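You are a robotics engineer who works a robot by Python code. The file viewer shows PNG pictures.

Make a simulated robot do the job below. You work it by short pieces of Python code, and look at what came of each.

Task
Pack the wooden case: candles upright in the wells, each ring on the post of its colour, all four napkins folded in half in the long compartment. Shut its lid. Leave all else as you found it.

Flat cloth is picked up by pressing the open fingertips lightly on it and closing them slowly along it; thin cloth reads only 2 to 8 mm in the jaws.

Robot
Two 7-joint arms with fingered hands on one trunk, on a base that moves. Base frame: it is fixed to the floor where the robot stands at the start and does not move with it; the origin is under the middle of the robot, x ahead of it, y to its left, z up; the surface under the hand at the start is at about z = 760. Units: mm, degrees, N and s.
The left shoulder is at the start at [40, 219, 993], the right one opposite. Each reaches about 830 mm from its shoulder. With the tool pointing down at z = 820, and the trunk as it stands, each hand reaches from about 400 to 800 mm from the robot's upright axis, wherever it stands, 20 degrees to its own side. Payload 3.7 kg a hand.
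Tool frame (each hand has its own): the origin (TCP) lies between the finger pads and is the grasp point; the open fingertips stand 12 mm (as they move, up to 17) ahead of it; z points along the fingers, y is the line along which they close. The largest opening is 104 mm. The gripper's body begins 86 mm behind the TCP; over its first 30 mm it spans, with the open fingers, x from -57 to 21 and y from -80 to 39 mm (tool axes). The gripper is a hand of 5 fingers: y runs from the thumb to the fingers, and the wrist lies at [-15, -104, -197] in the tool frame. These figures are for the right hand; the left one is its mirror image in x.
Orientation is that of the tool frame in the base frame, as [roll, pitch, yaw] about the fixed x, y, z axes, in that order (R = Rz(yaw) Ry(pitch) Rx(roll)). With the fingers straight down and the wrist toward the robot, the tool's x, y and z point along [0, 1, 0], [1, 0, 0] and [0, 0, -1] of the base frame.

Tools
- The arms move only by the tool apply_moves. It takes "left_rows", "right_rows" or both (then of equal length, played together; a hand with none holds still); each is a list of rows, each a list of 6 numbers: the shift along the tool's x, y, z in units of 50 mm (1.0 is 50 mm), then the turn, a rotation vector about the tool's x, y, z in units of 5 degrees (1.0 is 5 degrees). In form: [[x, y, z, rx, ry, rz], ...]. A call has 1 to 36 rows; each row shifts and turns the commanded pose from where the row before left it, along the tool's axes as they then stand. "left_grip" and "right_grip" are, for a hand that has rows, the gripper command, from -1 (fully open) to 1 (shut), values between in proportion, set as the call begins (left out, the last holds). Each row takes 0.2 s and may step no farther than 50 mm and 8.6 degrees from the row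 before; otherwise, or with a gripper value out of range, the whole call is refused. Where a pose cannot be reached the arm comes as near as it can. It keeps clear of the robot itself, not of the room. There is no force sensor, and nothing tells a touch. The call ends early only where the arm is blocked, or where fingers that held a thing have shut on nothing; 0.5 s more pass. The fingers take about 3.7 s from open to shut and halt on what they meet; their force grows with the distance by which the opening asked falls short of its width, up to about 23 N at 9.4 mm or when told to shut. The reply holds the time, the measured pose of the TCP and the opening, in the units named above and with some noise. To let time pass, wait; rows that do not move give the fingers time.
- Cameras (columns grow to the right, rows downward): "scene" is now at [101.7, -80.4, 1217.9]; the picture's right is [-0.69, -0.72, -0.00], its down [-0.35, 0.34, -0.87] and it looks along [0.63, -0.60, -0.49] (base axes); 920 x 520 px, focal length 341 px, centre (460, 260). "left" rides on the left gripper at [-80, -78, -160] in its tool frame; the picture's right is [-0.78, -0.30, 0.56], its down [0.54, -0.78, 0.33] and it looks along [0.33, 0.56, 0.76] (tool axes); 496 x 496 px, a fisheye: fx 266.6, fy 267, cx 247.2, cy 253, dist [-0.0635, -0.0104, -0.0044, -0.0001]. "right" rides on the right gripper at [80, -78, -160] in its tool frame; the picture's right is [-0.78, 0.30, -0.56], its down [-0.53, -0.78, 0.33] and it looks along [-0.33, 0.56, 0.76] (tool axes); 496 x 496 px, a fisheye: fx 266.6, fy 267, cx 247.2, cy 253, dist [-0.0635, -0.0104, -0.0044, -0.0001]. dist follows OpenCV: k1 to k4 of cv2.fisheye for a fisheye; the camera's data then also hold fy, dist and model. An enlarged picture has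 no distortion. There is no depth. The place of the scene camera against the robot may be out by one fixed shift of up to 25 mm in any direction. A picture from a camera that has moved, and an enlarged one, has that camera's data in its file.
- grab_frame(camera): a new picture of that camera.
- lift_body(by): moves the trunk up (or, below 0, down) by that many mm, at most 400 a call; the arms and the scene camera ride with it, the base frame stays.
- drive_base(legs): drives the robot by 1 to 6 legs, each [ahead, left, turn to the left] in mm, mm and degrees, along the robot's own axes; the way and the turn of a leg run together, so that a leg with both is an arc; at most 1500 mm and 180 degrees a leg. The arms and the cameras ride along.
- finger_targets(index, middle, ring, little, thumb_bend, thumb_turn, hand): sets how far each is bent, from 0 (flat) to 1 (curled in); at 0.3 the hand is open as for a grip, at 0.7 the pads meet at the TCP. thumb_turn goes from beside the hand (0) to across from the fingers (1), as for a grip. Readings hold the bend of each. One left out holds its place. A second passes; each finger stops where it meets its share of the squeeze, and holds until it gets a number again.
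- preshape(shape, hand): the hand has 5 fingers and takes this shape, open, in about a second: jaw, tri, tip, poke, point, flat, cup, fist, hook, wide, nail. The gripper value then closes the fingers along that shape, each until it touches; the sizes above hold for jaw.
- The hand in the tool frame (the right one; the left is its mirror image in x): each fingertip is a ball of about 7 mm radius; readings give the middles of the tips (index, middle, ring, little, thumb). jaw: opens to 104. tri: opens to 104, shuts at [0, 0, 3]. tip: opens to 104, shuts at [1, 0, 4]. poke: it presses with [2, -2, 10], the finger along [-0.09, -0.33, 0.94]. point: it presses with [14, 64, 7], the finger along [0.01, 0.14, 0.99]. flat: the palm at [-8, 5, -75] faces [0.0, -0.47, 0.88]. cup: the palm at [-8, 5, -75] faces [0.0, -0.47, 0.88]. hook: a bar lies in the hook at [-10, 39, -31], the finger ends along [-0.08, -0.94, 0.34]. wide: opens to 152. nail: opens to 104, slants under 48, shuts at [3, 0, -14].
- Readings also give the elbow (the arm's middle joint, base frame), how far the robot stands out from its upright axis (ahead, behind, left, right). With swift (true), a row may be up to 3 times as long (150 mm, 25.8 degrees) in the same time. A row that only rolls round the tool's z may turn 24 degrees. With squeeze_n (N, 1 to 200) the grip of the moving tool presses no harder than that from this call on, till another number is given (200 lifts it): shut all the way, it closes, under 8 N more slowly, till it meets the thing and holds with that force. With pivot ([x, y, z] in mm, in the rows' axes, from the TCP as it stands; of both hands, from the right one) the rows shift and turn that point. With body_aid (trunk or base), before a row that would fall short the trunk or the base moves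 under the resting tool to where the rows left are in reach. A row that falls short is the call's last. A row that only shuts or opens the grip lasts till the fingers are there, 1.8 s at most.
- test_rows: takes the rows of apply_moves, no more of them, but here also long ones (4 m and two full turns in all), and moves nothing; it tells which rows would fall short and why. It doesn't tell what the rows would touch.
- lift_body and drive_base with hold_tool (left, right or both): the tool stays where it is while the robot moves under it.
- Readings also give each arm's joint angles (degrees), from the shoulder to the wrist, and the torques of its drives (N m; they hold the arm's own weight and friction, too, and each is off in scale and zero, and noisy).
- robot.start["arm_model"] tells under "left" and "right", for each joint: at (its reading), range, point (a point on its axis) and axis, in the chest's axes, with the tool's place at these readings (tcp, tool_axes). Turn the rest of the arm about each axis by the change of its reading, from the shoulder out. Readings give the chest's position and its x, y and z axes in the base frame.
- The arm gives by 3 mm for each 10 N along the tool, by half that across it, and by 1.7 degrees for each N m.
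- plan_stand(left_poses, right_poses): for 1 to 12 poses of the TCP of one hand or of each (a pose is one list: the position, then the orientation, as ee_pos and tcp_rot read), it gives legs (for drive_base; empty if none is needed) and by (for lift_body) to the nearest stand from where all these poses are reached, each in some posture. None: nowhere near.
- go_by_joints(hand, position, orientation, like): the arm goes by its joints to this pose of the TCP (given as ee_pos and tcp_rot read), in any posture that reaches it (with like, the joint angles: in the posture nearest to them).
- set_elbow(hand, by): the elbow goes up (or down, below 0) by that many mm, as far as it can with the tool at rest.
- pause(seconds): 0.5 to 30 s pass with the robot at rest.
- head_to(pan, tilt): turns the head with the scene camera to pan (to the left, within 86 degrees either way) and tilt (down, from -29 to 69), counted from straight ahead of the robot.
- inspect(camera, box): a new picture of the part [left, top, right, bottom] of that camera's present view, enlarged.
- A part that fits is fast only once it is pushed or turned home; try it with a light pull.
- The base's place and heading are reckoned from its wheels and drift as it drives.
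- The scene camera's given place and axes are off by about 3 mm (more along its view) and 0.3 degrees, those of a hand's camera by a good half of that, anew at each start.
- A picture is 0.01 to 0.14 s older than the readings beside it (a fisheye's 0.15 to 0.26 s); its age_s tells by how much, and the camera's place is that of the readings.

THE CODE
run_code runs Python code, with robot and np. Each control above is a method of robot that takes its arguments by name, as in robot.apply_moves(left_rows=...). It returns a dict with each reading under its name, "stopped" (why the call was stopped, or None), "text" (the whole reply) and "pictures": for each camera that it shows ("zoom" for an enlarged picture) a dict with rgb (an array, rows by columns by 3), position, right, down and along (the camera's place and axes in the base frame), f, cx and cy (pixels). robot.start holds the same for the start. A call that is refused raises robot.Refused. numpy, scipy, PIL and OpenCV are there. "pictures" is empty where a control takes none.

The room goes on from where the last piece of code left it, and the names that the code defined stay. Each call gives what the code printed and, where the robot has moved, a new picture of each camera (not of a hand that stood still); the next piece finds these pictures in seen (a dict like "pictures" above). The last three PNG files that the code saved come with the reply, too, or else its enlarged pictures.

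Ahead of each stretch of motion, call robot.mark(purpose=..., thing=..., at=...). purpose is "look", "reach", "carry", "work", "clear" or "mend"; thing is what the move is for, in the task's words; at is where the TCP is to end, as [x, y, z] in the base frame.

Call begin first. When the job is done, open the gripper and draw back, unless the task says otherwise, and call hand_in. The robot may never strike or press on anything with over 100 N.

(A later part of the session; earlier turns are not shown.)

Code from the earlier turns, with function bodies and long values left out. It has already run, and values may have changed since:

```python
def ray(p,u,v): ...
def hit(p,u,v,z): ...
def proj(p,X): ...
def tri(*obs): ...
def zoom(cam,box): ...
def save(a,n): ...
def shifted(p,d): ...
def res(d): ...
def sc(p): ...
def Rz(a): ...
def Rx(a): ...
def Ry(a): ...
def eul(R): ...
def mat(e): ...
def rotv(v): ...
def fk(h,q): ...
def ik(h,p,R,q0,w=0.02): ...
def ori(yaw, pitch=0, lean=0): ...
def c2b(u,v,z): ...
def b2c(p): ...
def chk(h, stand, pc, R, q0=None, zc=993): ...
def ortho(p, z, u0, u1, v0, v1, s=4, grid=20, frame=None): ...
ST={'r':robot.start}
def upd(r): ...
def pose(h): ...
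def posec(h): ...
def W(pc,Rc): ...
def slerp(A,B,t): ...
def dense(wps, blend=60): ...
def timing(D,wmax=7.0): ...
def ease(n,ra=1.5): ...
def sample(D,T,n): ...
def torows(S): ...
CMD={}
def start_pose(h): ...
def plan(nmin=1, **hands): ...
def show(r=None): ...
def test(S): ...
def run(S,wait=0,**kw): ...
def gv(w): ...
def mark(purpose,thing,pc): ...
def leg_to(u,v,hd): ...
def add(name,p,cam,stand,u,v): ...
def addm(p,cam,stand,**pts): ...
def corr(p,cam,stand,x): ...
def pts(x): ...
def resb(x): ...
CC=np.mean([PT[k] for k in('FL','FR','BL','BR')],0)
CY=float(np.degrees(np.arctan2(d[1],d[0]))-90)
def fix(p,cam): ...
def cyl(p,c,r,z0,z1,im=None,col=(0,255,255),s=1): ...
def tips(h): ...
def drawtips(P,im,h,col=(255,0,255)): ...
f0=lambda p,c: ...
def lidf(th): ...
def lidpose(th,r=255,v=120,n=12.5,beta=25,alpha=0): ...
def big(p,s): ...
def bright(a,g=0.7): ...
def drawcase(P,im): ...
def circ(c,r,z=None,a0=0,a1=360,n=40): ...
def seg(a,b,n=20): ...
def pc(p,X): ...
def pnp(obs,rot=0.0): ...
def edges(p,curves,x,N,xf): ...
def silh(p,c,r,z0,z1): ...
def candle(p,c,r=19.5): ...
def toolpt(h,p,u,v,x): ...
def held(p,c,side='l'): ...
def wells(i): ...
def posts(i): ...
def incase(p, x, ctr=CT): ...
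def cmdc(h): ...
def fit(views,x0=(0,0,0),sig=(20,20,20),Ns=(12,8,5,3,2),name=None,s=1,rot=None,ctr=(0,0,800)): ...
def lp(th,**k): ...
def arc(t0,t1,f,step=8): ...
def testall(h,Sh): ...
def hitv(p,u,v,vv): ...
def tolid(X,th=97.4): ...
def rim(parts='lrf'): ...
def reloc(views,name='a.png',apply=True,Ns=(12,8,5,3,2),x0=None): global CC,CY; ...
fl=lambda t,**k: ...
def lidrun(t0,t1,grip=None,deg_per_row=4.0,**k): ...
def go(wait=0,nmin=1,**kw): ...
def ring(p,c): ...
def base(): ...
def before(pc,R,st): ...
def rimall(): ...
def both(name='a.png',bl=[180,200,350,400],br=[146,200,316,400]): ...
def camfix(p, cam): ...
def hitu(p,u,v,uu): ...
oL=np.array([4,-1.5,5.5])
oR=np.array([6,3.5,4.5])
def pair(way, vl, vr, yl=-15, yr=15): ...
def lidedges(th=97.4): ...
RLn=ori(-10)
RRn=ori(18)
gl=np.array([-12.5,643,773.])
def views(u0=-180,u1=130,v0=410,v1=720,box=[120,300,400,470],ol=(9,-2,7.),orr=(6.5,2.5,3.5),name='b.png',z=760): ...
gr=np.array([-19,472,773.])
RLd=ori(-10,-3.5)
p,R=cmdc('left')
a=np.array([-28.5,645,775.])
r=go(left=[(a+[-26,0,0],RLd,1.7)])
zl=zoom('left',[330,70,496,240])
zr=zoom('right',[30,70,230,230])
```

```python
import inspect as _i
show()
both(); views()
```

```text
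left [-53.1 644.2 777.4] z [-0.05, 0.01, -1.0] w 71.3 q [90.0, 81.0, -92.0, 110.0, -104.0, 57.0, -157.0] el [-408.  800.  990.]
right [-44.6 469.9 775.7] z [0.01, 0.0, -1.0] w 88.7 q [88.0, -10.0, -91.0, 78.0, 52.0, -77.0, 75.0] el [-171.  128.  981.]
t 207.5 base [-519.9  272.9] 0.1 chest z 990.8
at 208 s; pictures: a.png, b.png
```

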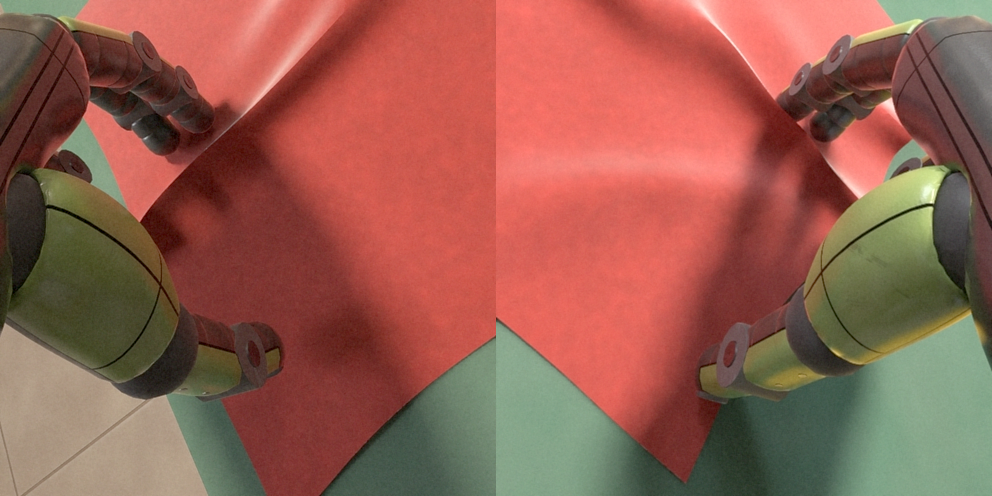

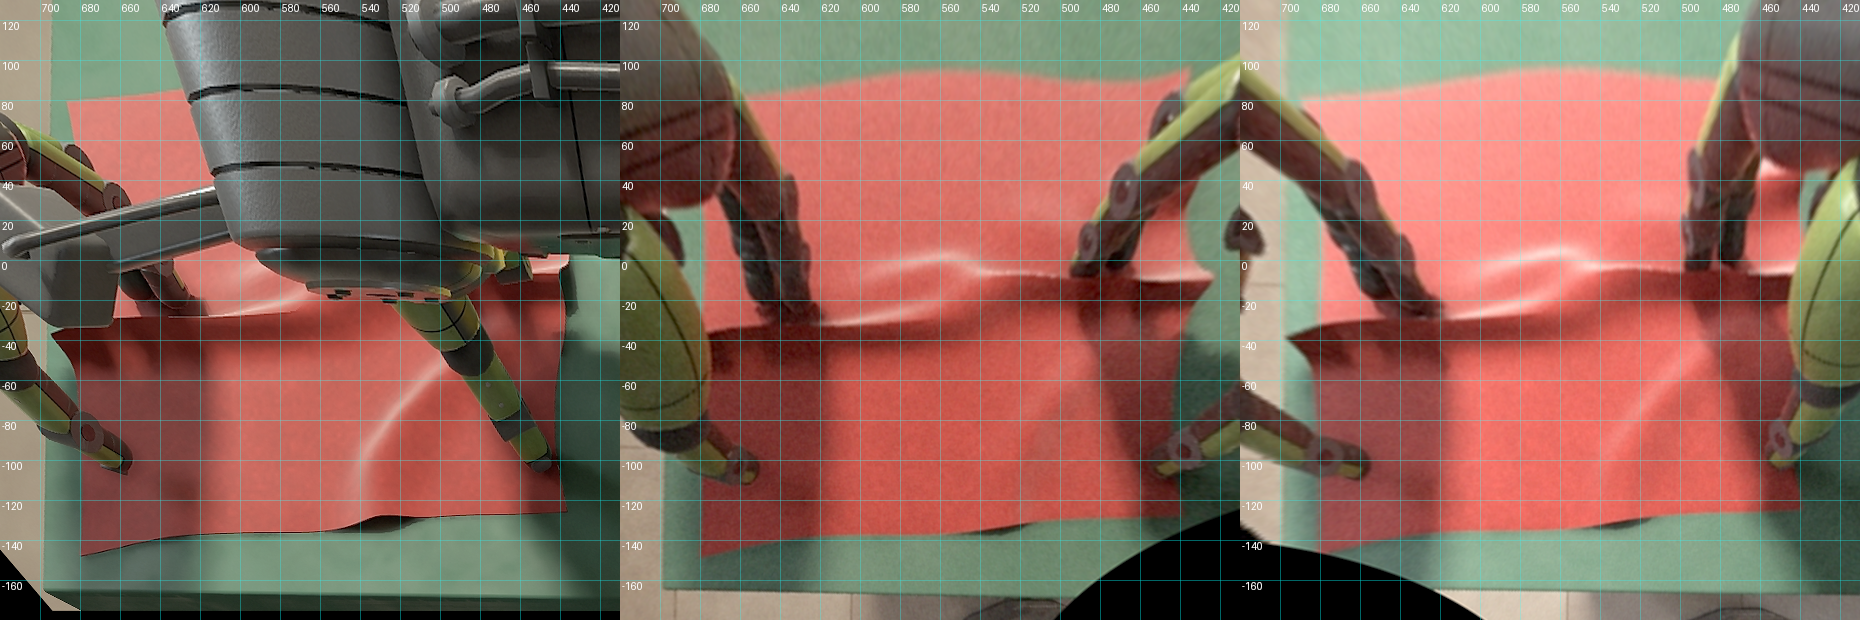

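```python
mark('reach','red napkin',(-35,642,772))
r=go(left=[((-37,642,773.9),ori(-10,-3.5),2.6)],right=[((-21,475,774.6),ori(18,-3),2.7)],left_grip=gv(33),right_grip=gv(34),squeeze_n=16,wait=1)
show();print(r['left_fingertips'],r['right_fingertips']);both();views()
```

```text
STOPPED stopped in row 8 (right hand): the held thing left the tool; the commanded pose is now the measured one
left err [-6.9 -0.9  2.8] ang 0.3
right err [-8.4 -1.1  2.8] ang 0.8
left [-43.9 641.1 776.7] z [-0.06, 0.01, -1.0] w 33.5 q [90.0, 78.0, -91.0, 108.0, -103.0, 57.0, -157.0] el [-396.  797.  990.]
right [-29.4 473.9 777.4] z [-0.04, -0.01, -1.0] w 33.5 q [88.0, -12.0, -90.0, 70.0, 56.0, -76.0, 69.0] el [-174.  139.  980.]
t 210.0 base [-520.   272.8] 0.1 chest z 990.8
[[-8.7, 23.4, 4.3], [9.2, 22.8, 4.8], [25.6, -6.9, -55.2], [37.0, -7.4, -60.8], [0.0, -25.5, 3.1]] [[8.9, 26.8, 3.4], [-9.5, 24.2, 4.7], [-24.5, -6.8, -54.7], [-36.1, -7.9, -62.0], [-0.3, -24.5, 3.4]]
at 210 s; pictures: scene, right, left, a.png, b.png
```

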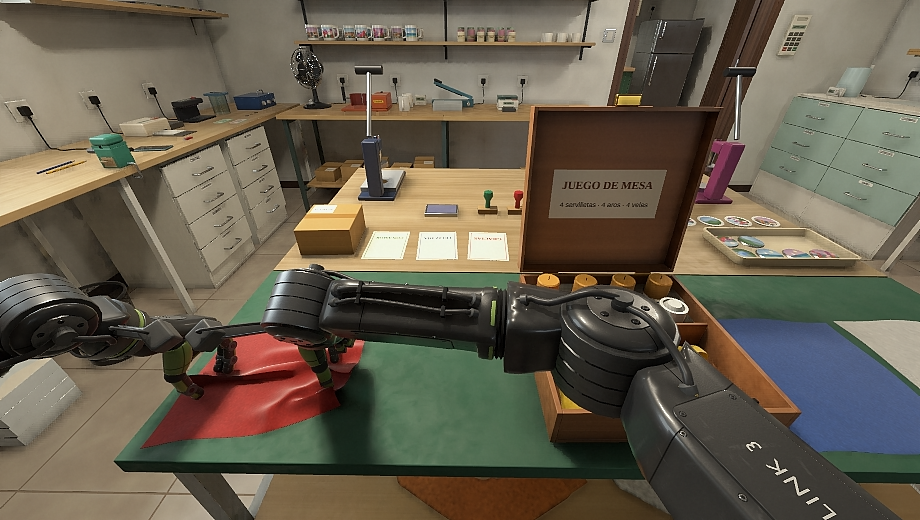

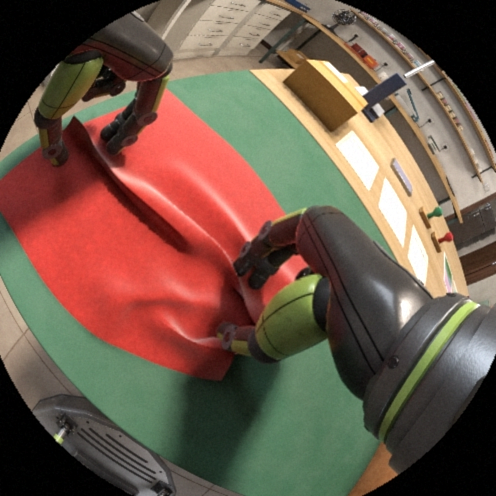

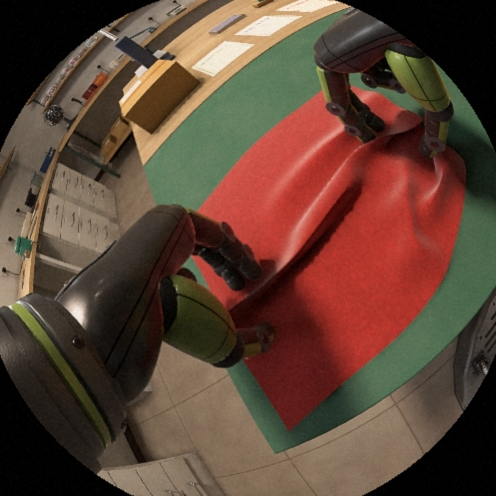

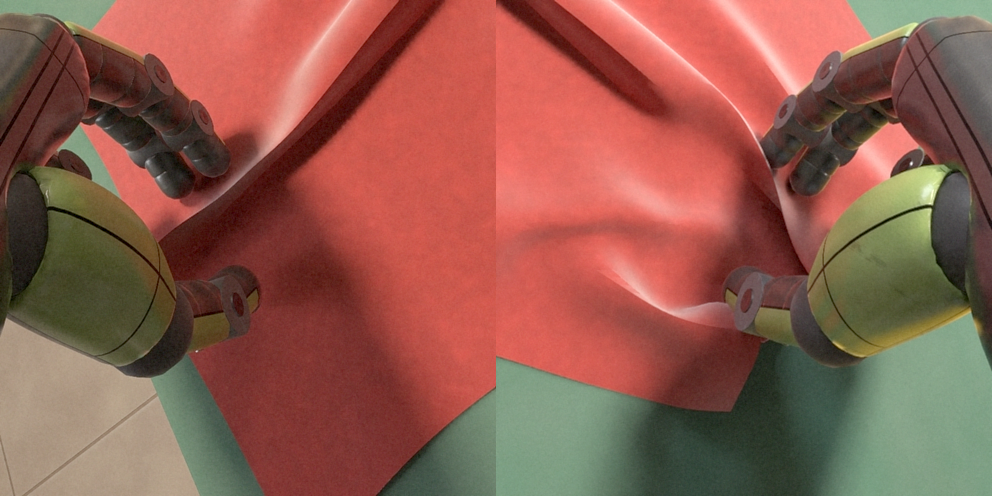

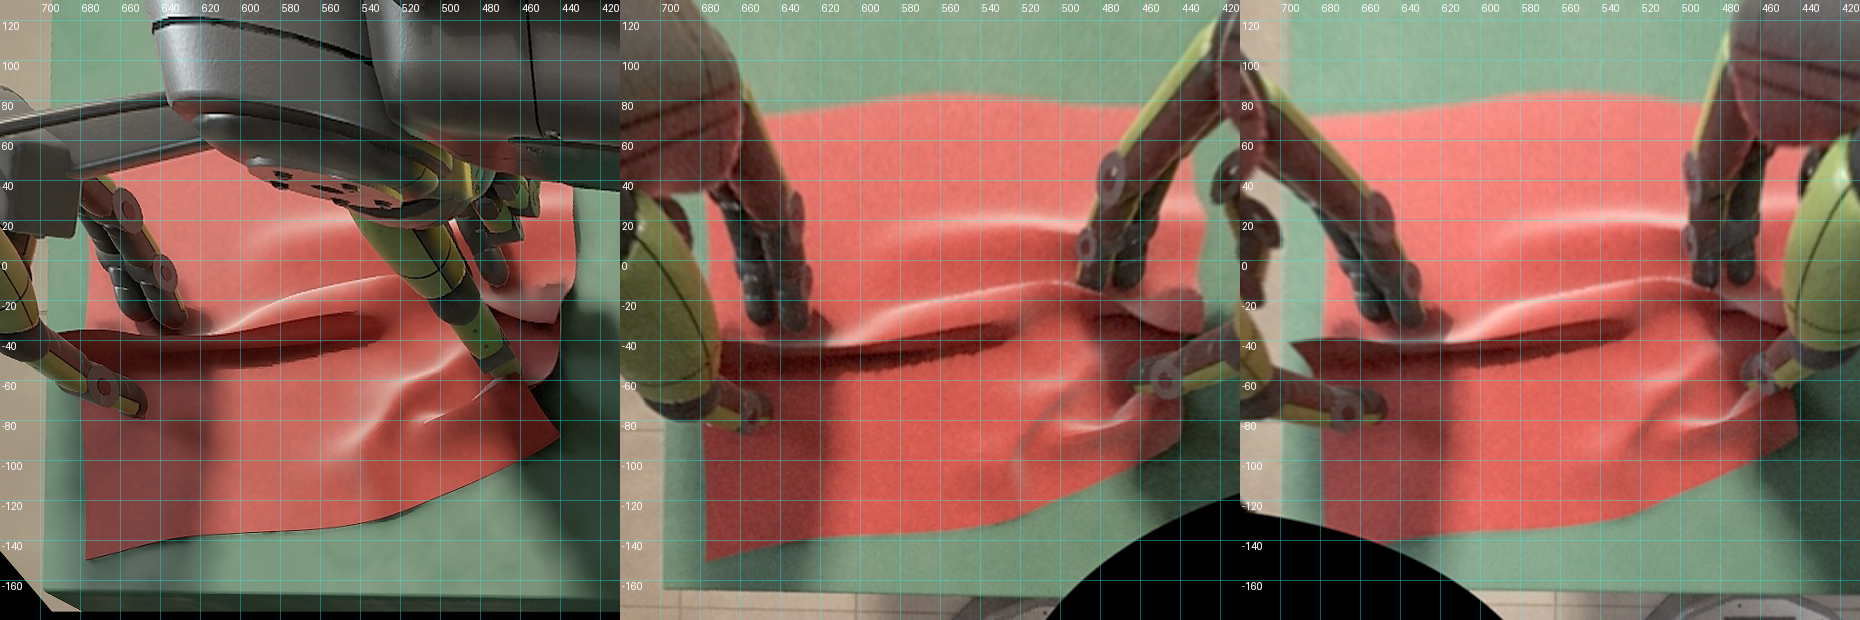

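```python
z1=zoom('scene',[260,330,380,430]);z2=zoom('left',[330,60,480,260]);z3=zoom('right',[160,230,300,390])
save(bright(z1['rgb']),'a.png');save(np.hstack([bright(z2['rgb']),bright(z3['rgb'])]) if z2['rgb'].shape[0]==z3['rgb'].shape[0] else bright(z2['rgb']),'b.png');print(z2['rgb'].shape,z3['rgb'].shape)
```

```text
(496, 496, 3) (496, 496, 3)
at 210 s; pictures: a.png, b.png
```

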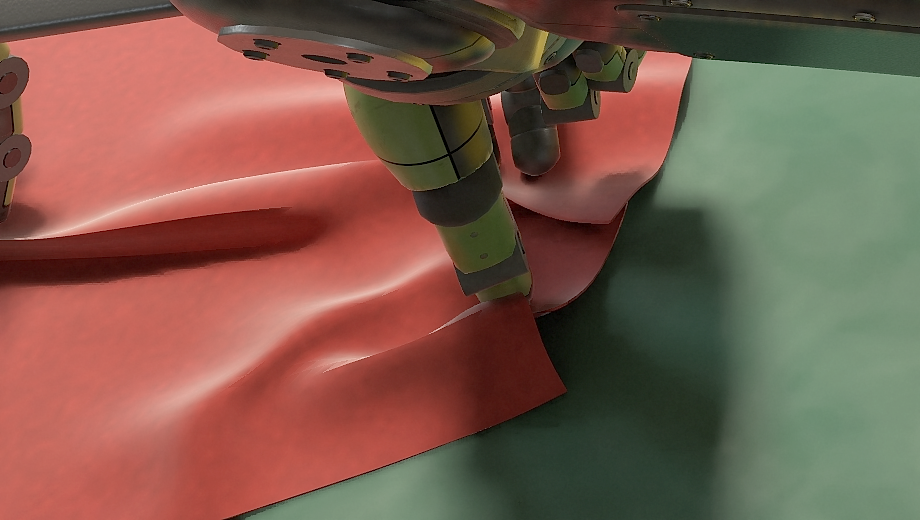

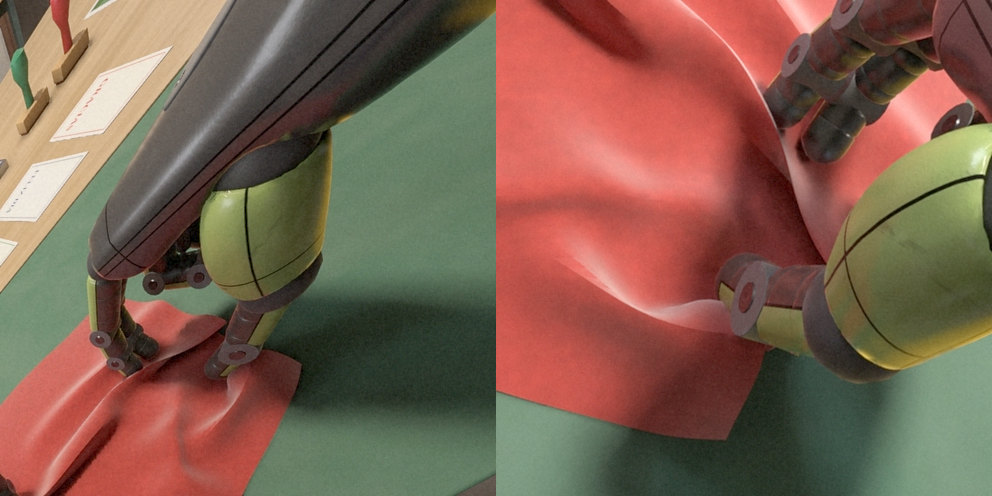

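```python
CMD.clear()
mark('reach','red napkin',(-28,639,773))
rows=[[0,2.6/50,3.2/50,0,0,0]]+[[0,2.8/50,0,0,0,0]]*4+[[0,1.2/50,0,0,0,0]]+[[0.]*6]*3
r=upd(robot.apply_moves(left_rows=rows,right_rows=rows,left_grip=1,right_grip=1,squeeze_n=16))
show();print(r['left_fingertips'],r['right_fingertips']);both();views()
```

```text
left [-26.8 639.3 774. ] z [-0.06, 0.01, -1.0] w 0.0 q [89.0, 76.0, -91.0, 105.0, -103.0, 56.0, -157.0] el [-382.  793.  989.]
right [-12.4 478.6 776.5] z [-0.03, -0.01, -1.0] w 0.0 q [88.0, -14.0, -89.0, 65.0, 56.0, -74.0, 66.0] el [-177.  148.  979.]
t 212.4 base [-519.9  272.9] 0.1 chest z 990.8
[[-9.4, -0.2, 3.1], [8.4, -1.2, 2.7], [25.2, -7.1, -57.4], [36.3, -8.5, -64.3], [-0.9, -14.5, 1.8]] [[8.7, 10.2, 4.5], [-8.1, 10.0, 3.6], [-24.5, -6.8, -54.7], [-36.1, -7.9, -62.0], [0.6, -5.1, 4.0]]
at 213 s; pictures: scene, right, left, a.png, b.png
```

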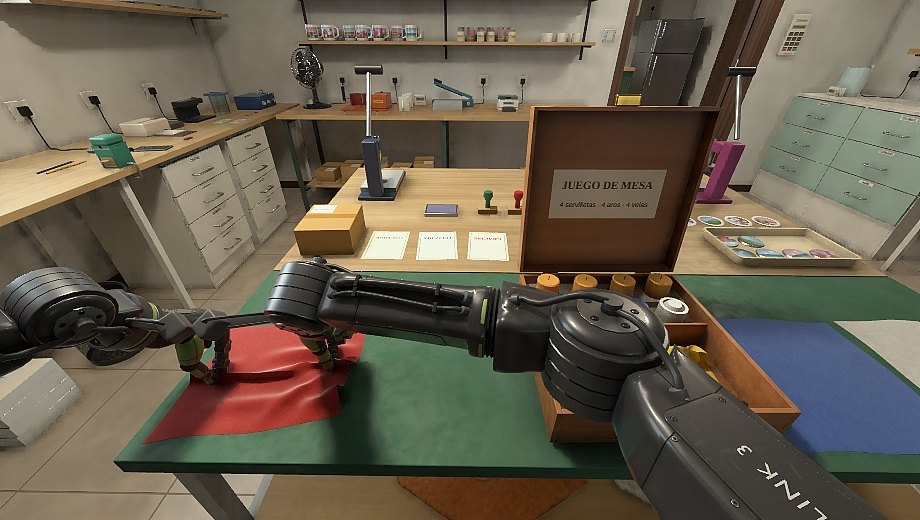

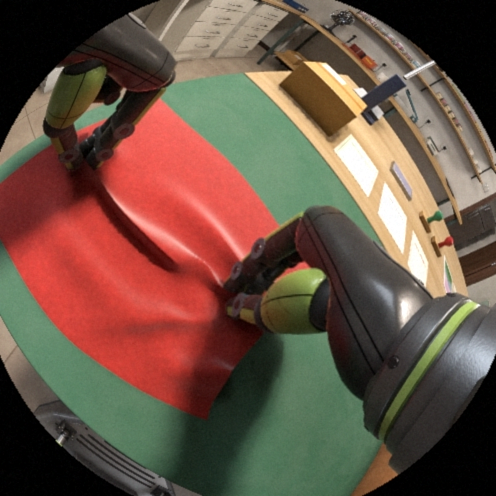

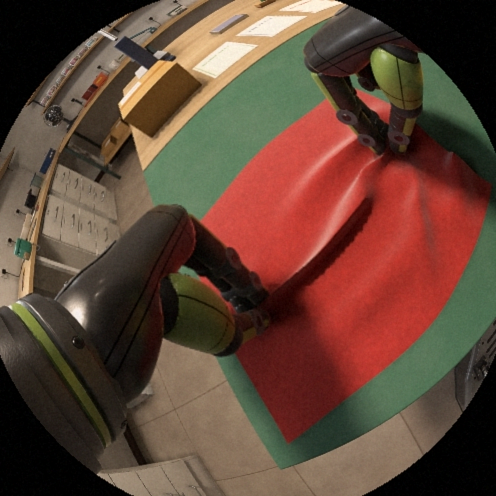

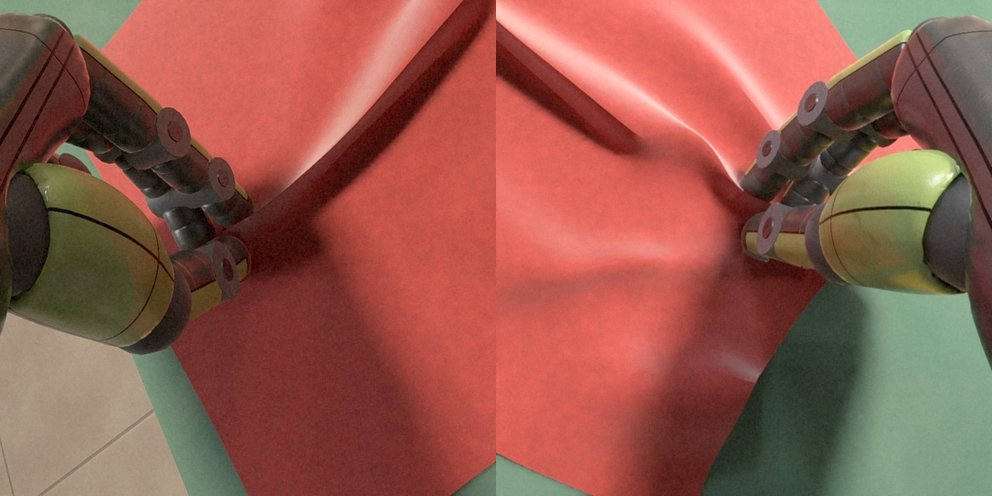

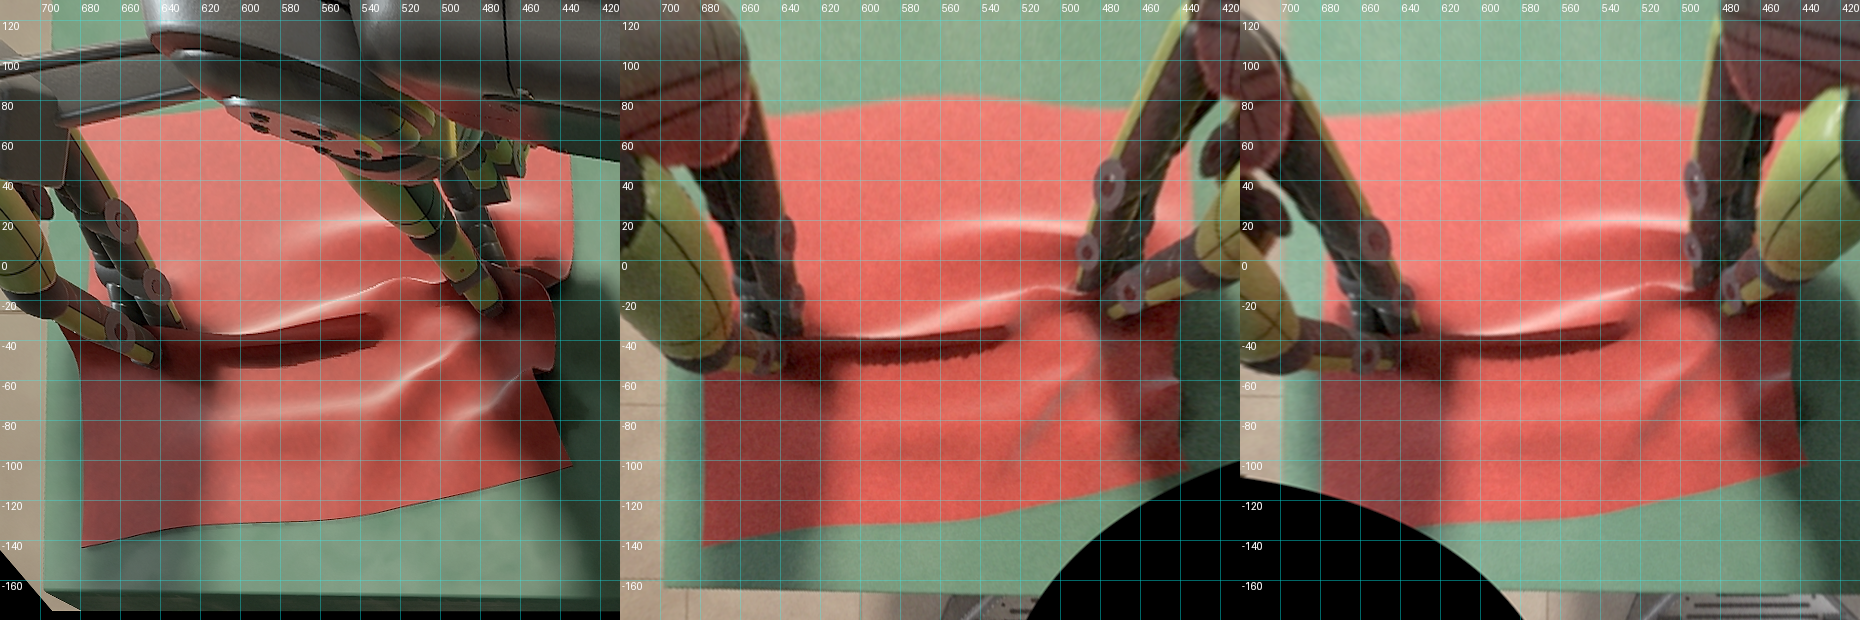

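```python
CMD.clear()
pl,Rl=posec('left');pr,Rr=posec('right')
mark('carry','red napkin',(-25,639,803))
r=go(left=[((-25,638,803),ori(-10,-3),6)],right=[((-14,479,803),ori(18,-2),6)])
show();print(r['left_fingertips'],r['right_fingertips']);both();views()
```

```text
left err [-0.2 -0.4 -2.9] ang 0.3
right err [-1.5  0.3 -4.4] ang 0.5
left [-25.2 637.6 800.1] z [-0.05, 0.01, -1.0] w 0.0 q [91.0, 76.0, -89.0, 105.0, -101.0, 60.0, -158.0] el [-381.  792.  994.]
right [-15.5 479.3 798.6] z [-0.04, -0.01, -1.0] w 0.0 q [90.0, -14.0, -87.0, 66.0, 57.0, -76.0, 65.0] el [-177.  149.  990.]
t 215.2 base [-519.9  272.9] 0.1 chest z 990.4
[[-2.5, -0.3, 3.4], [8.7, -2.9, 2.5], [24.1, -3.3, -66.1], [37.5, -5.0, -69.5], [-0.8, -13.9, 2.5]] [[8.7, 6.3, 5.3], [-8.2, 5.9, 4.3], [-26.2, -4.2, -66.2], [-37.2, -6.2, -70.1], [1.1, -2.9, 4.6]]
at 217 s; pictures: scene, right, left, a.png, b.png
```

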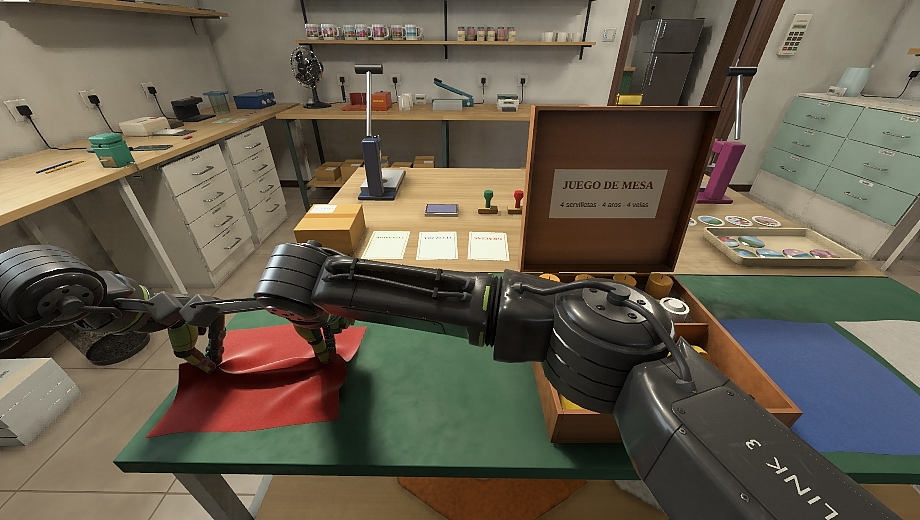

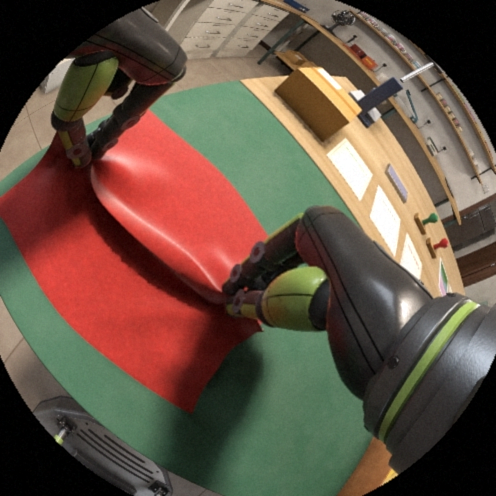

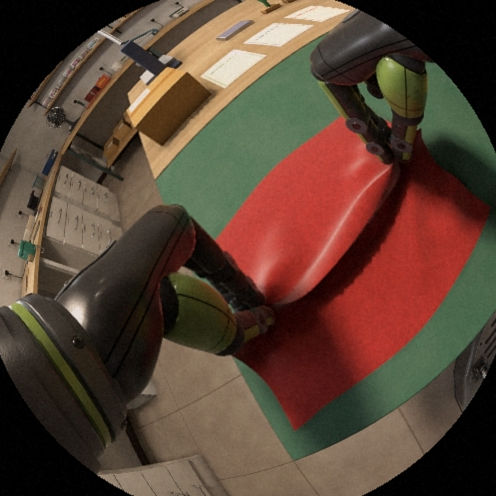

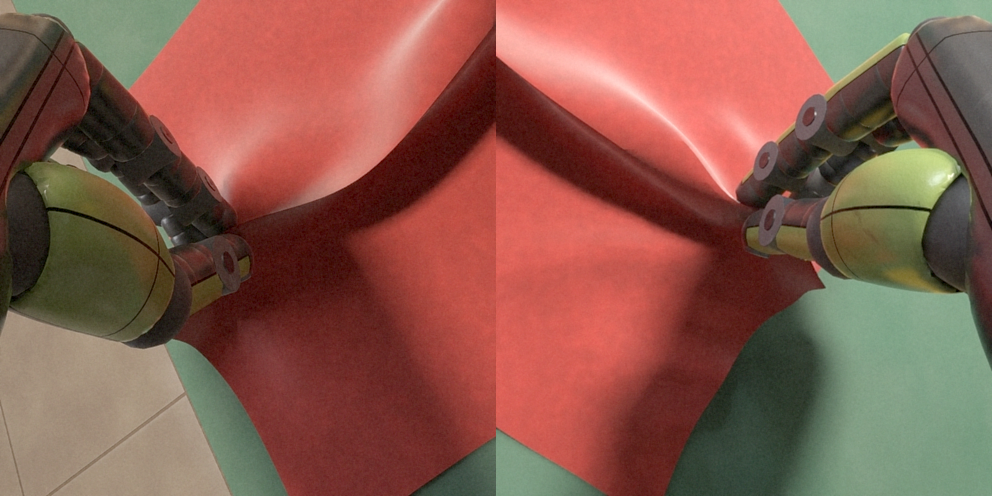

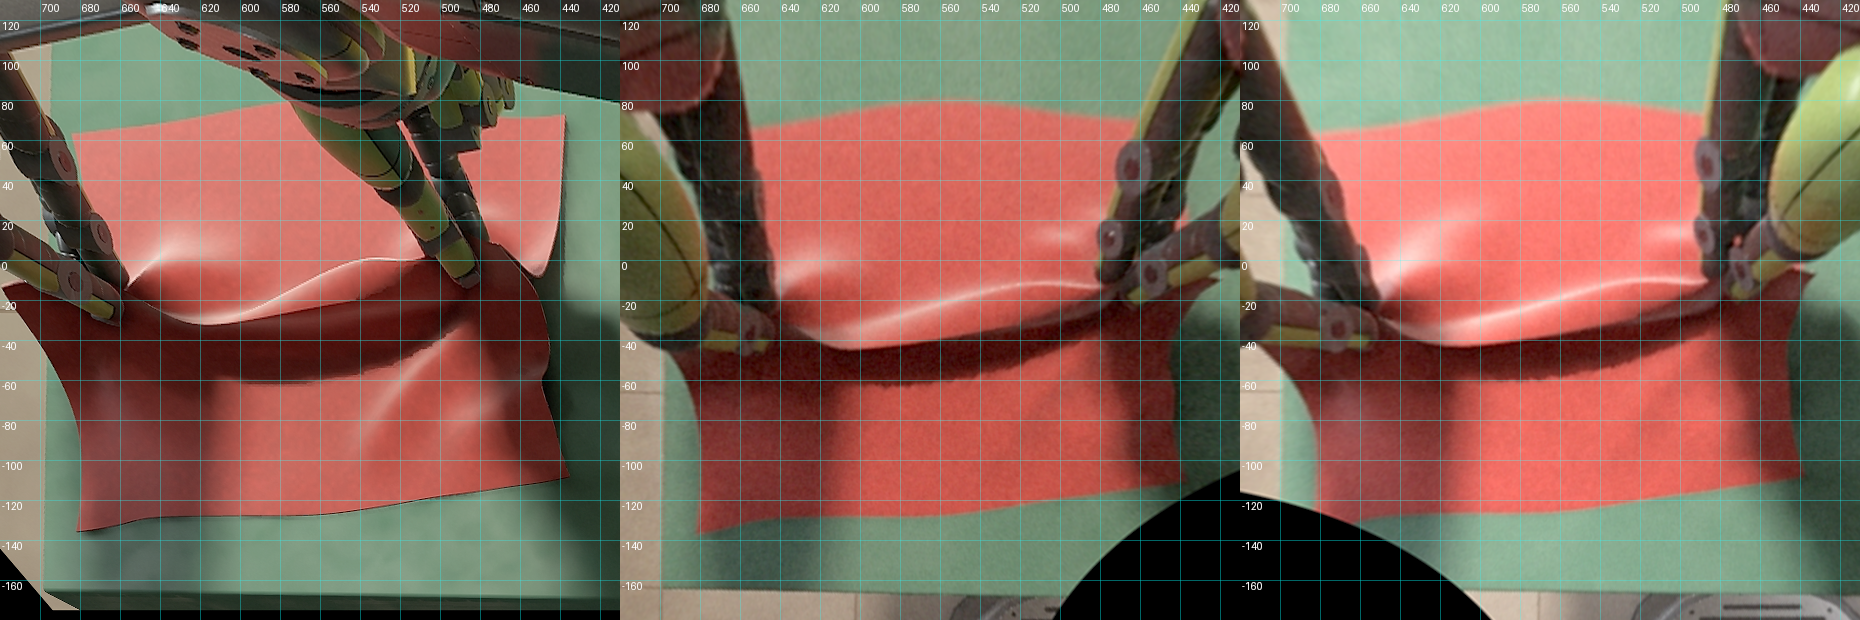

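```python
CC=CC+Rz(CY)@np.array([6.6,1,0]);CY=CY+0.17
pl,Rl=posec('left');pr,Rr=posec('right');print(pl,pr)
def pinch(h):
    t=np.array(ST['r'][h+'_fingertips']);return ((t[0]+t[1])/2+t[4])/2
print(pinch('left'),pinch('right'))
VL,VR=80,-85
def pair2(way,vl,vr,yl=-14,yr=18,dl=0,dr=0):
    return dict(left=[(np.array([w[0]+dl,w[1]+vl,w[2]])+oL,ori(yl,w[3]),*w[4:]) for w in way],right=[(np.array([w[0]+dr,w[1]+vr,w[2]])+oR,ori(yr,w[3]),*w[4:]) for w in way])
way=[(-38,559,900,0,14,30),(-60,490,958,0,22,40),(-135,170,960,0,28,70),(-158,0,952,0,28,30),(-152,0,912,0,18)]
P=pair2(way,VL,VR,dl=7,dr=-1)
P['left'][0]=(P['left'][0][0],ori(-10),14,30);P['left'][1]=(P['left'][1][0],ori(-12),22,40)
S=plan(1,**P);print(len(S['left']))
for h in S: print(testall(h,S[h]))
```

```text
[-29.9 636.7 800.1] [-20.7 478.4 798.6]
[ 1.1 -7.8  2.7] [0.7 1.6 4.7]
34
left hand would fall short: row 16, 17, 18, 19, 20, 21, 22, 23, 24, 25, 26, 27, 28, 29, 30, 31 (row 16: the arm would meet the other arm; short by 23.0 mm and 0.0 degrees; the last pose is in reach with the trunk moved by -100.0 mm; with body_aid the robot looks for a place from which the rows are in reach)
every row is in reach
at 217 s; pictures: scene
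```

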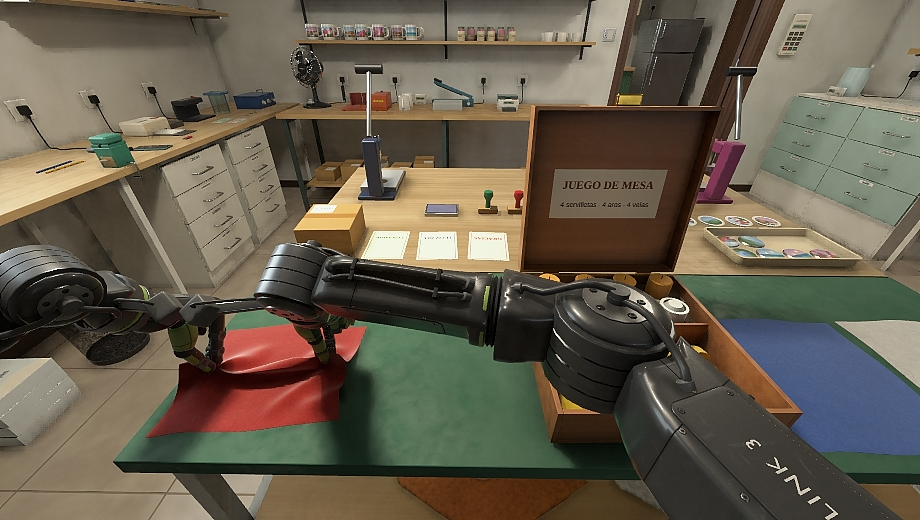

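```python
mark('carry','red napkin',(-145,78,917))
r=go(**P)
show();print(pinch('left'),pinch('right'))
z=zoom('scene',[480,200,860,470]);save(bright(z['rgb']),'a.png')
```

```text
left err [-2.  -0.1 -1.9] ang 0.3
right err [-0.5  0.5 -3.2] ang 0.4
left [-143.    78.4  915.6] z [-0.0, -0.0, -1.0] w 0.0 q [117.0, -10.0, -90.0, 90.0, -101.0, 83.0, -90.0] el [-209.  413. 1130.]
right [-147.5  -81.   913.3] z [-0.01, -0.0, -1.0] w 0.0 q [93.0, 91.0, -67.0, 123.0, 94.0, -76.0, 16.0] el [-473. -265. 1000.]
t 224.3 base [-525.7  273.4] -0.0 chest z 991.2
[-0.1 -8.2  2.8] [0.7 1.6 4.7]
at 224 s; pictures: scene, right, left, a.png
```

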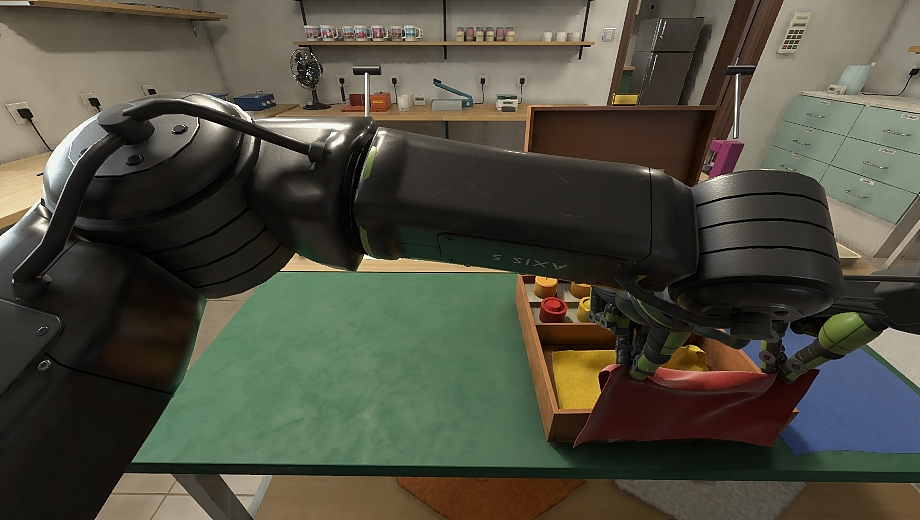

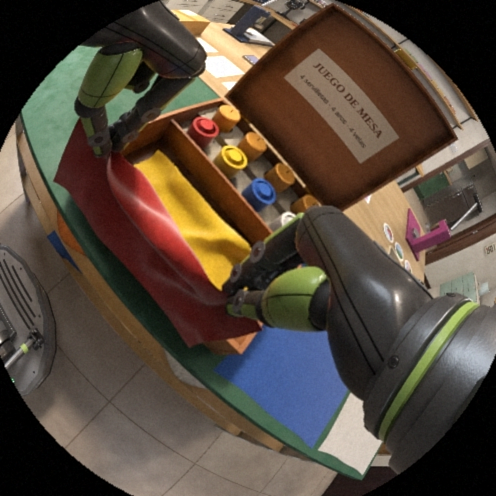

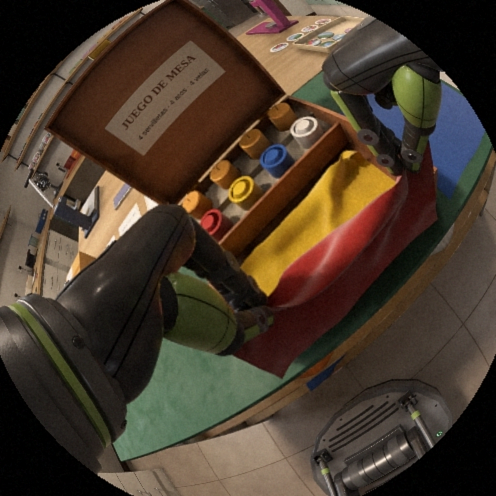

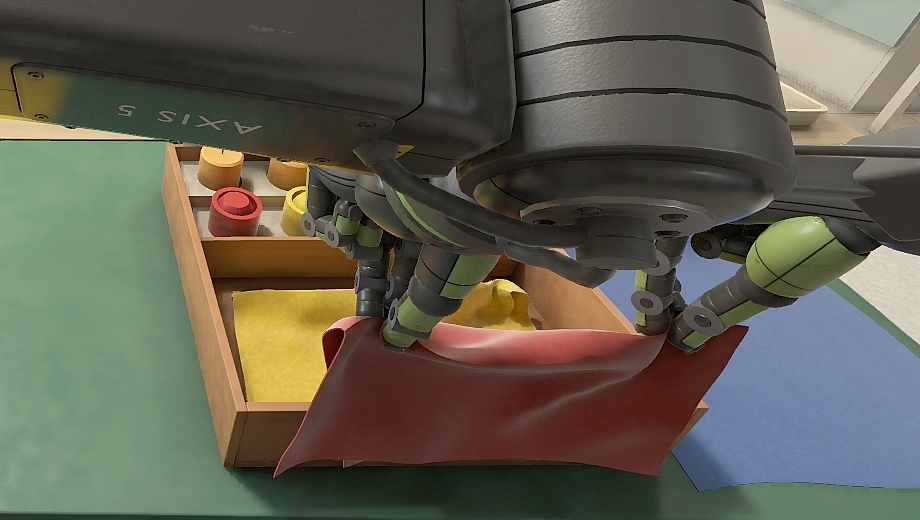

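```python
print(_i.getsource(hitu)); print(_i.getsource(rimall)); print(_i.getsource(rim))
Z=camfix(z,'s')
for nm,q,u in [('bl',(275,477),-160),('br',(657,474),-160),('tr',(748,327),-152),('tl',(325,335),-150),('bl2',(343,466),-150),('rim fl',(232,410),-147),('rim fr',(709,408),-147)]:
    print(nm,hitu(Z,*q,u))
L=camfix(robot.grab_frame(camera='left')['pictures']['left'],'l');R_=camfix(robot.grab_frame(camera='right')['pictures']['right'],'r')
save(np.hstack([bright(ortho(p,770,-200,160,-180,180,1.7)) for p in(Z,L,R_)]),'b.png')
save(np.hstack([bright(ortho(p,822,-200,160,-180,180,1.7)) for p in(Z,L,R_)]),'a.png')
```

```text
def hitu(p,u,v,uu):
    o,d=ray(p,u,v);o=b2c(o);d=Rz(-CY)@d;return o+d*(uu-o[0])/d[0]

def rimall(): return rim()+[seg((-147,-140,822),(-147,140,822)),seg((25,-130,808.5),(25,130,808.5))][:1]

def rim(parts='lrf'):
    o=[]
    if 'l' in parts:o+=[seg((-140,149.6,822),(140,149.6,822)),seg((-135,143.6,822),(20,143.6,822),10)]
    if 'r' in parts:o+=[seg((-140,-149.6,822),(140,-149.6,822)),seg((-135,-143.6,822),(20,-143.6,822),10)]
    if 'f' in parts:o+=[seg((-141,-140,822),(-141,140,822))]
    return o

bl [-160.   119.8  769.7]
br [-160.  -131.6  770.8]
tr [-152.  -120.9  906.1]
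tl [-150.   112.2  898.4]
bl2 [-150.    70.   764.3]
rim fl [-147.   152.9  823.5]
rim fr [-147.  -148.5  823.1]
at 224 s; pictures: b.png, a.png
```

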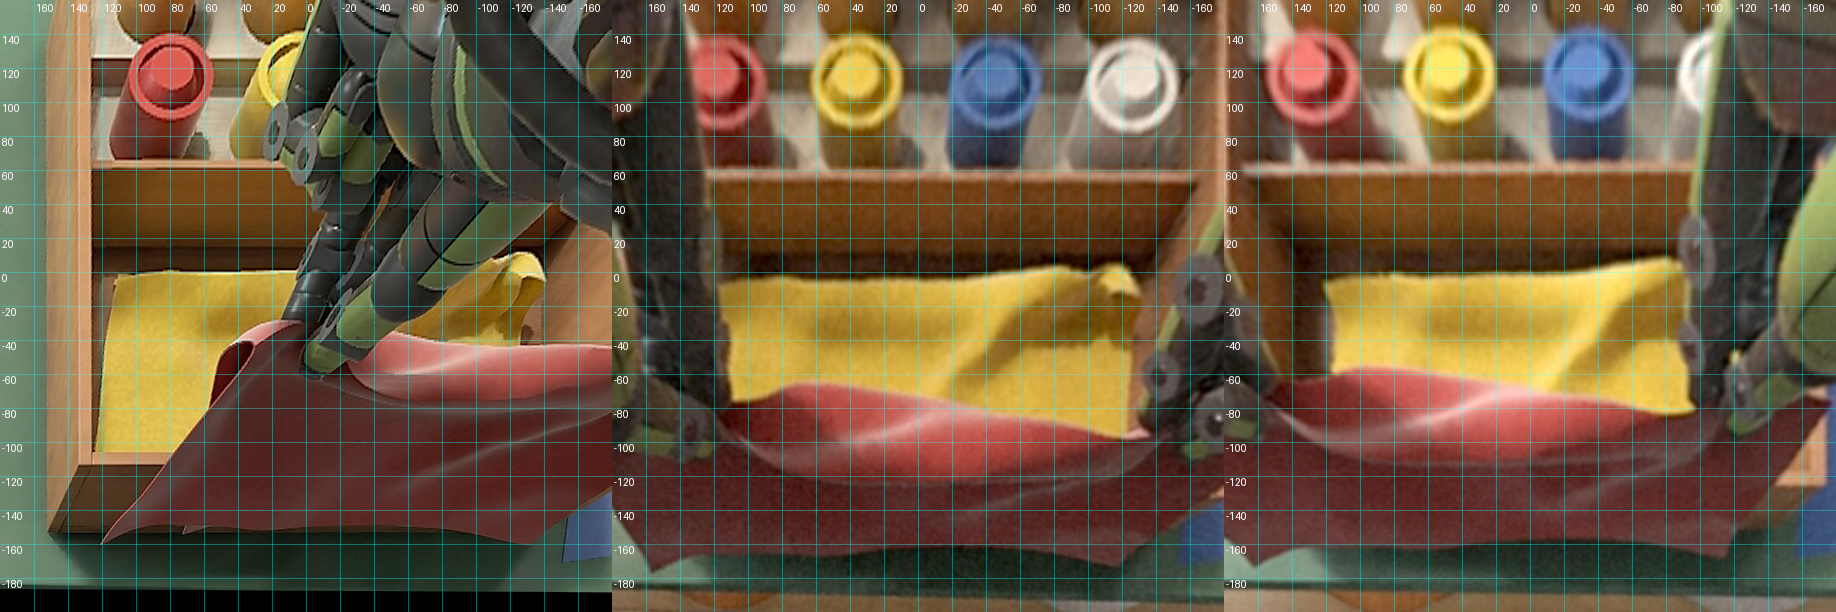

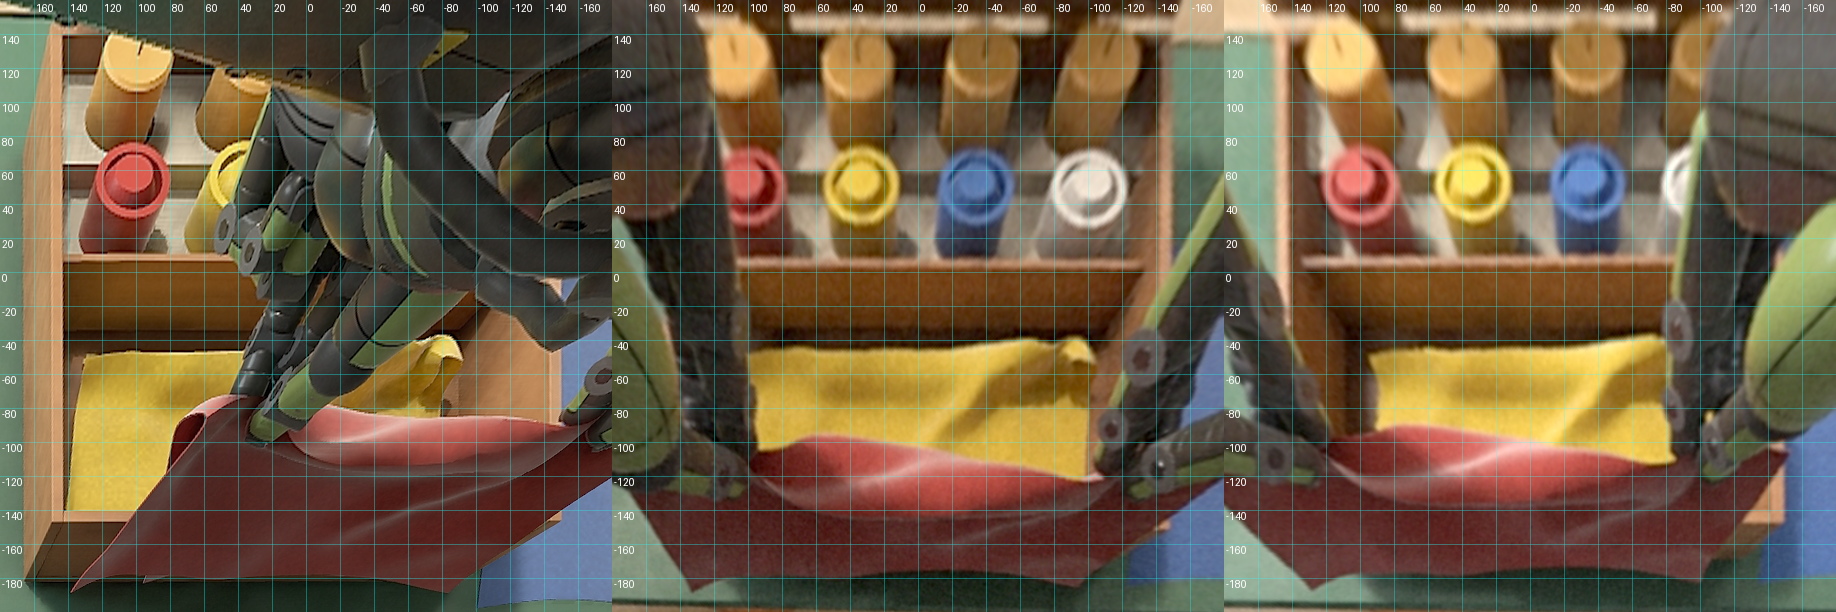

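```python
mark('carry','red napkin',(-19,81,802))
r=go(**pair2([(-105,3,872,-3,16,25),(-60,3,822,-7,14,20),(-29,3,797,-9,10)],VL,VR,dl=7,dr=-1))
show()
def lookbox(zz=775):
    z=zoom('scene',[480,200,860,470]) if base()[1]>0 else zoom('scene',[60,200,440,470])
    Z=camfix(z,'s');L=camfix(robot.grab_frame(camera='left')['pictures']['left'],'l');R_=camfix(robot.grab_frame(camera='right')['pictures']['right'],'r')
    save(bright(z['rgb']),'a.png');save(np.hstack([bright(ortho(p,zz,-200,100,-180,180,1.7)) for p in(Z,L,R_)]),'b.png')
print(base());lookbox()
```

```text
left err [-2.4 -0.7 -3.1] ang 0.2
right err [-0.7  0.9 -3.7] ang 0.5
left [-20.4  80.8 799.4] z [-0.15, 0.04, -0.99] w 0.0 q [96.0, -14.0, -94.0, 61.0, -108.0, 75.0, -116.0] el [-184.  393. 1019.]
right [-24.7 -77.6 797.8] z [-0.16, -0.05, -0.99] w 0.0 q [86.0, 69.0, -81.0, 98.0, 84.0, -68.0, 12.0] el [-354. -237.  985.]
t 227.8 base [-525.7  273.4] -0.0 chest z 990.7
[-525.7  273.4   -0. ]
at 228 s; pictures: scene, right, left, a.png, b.png
```

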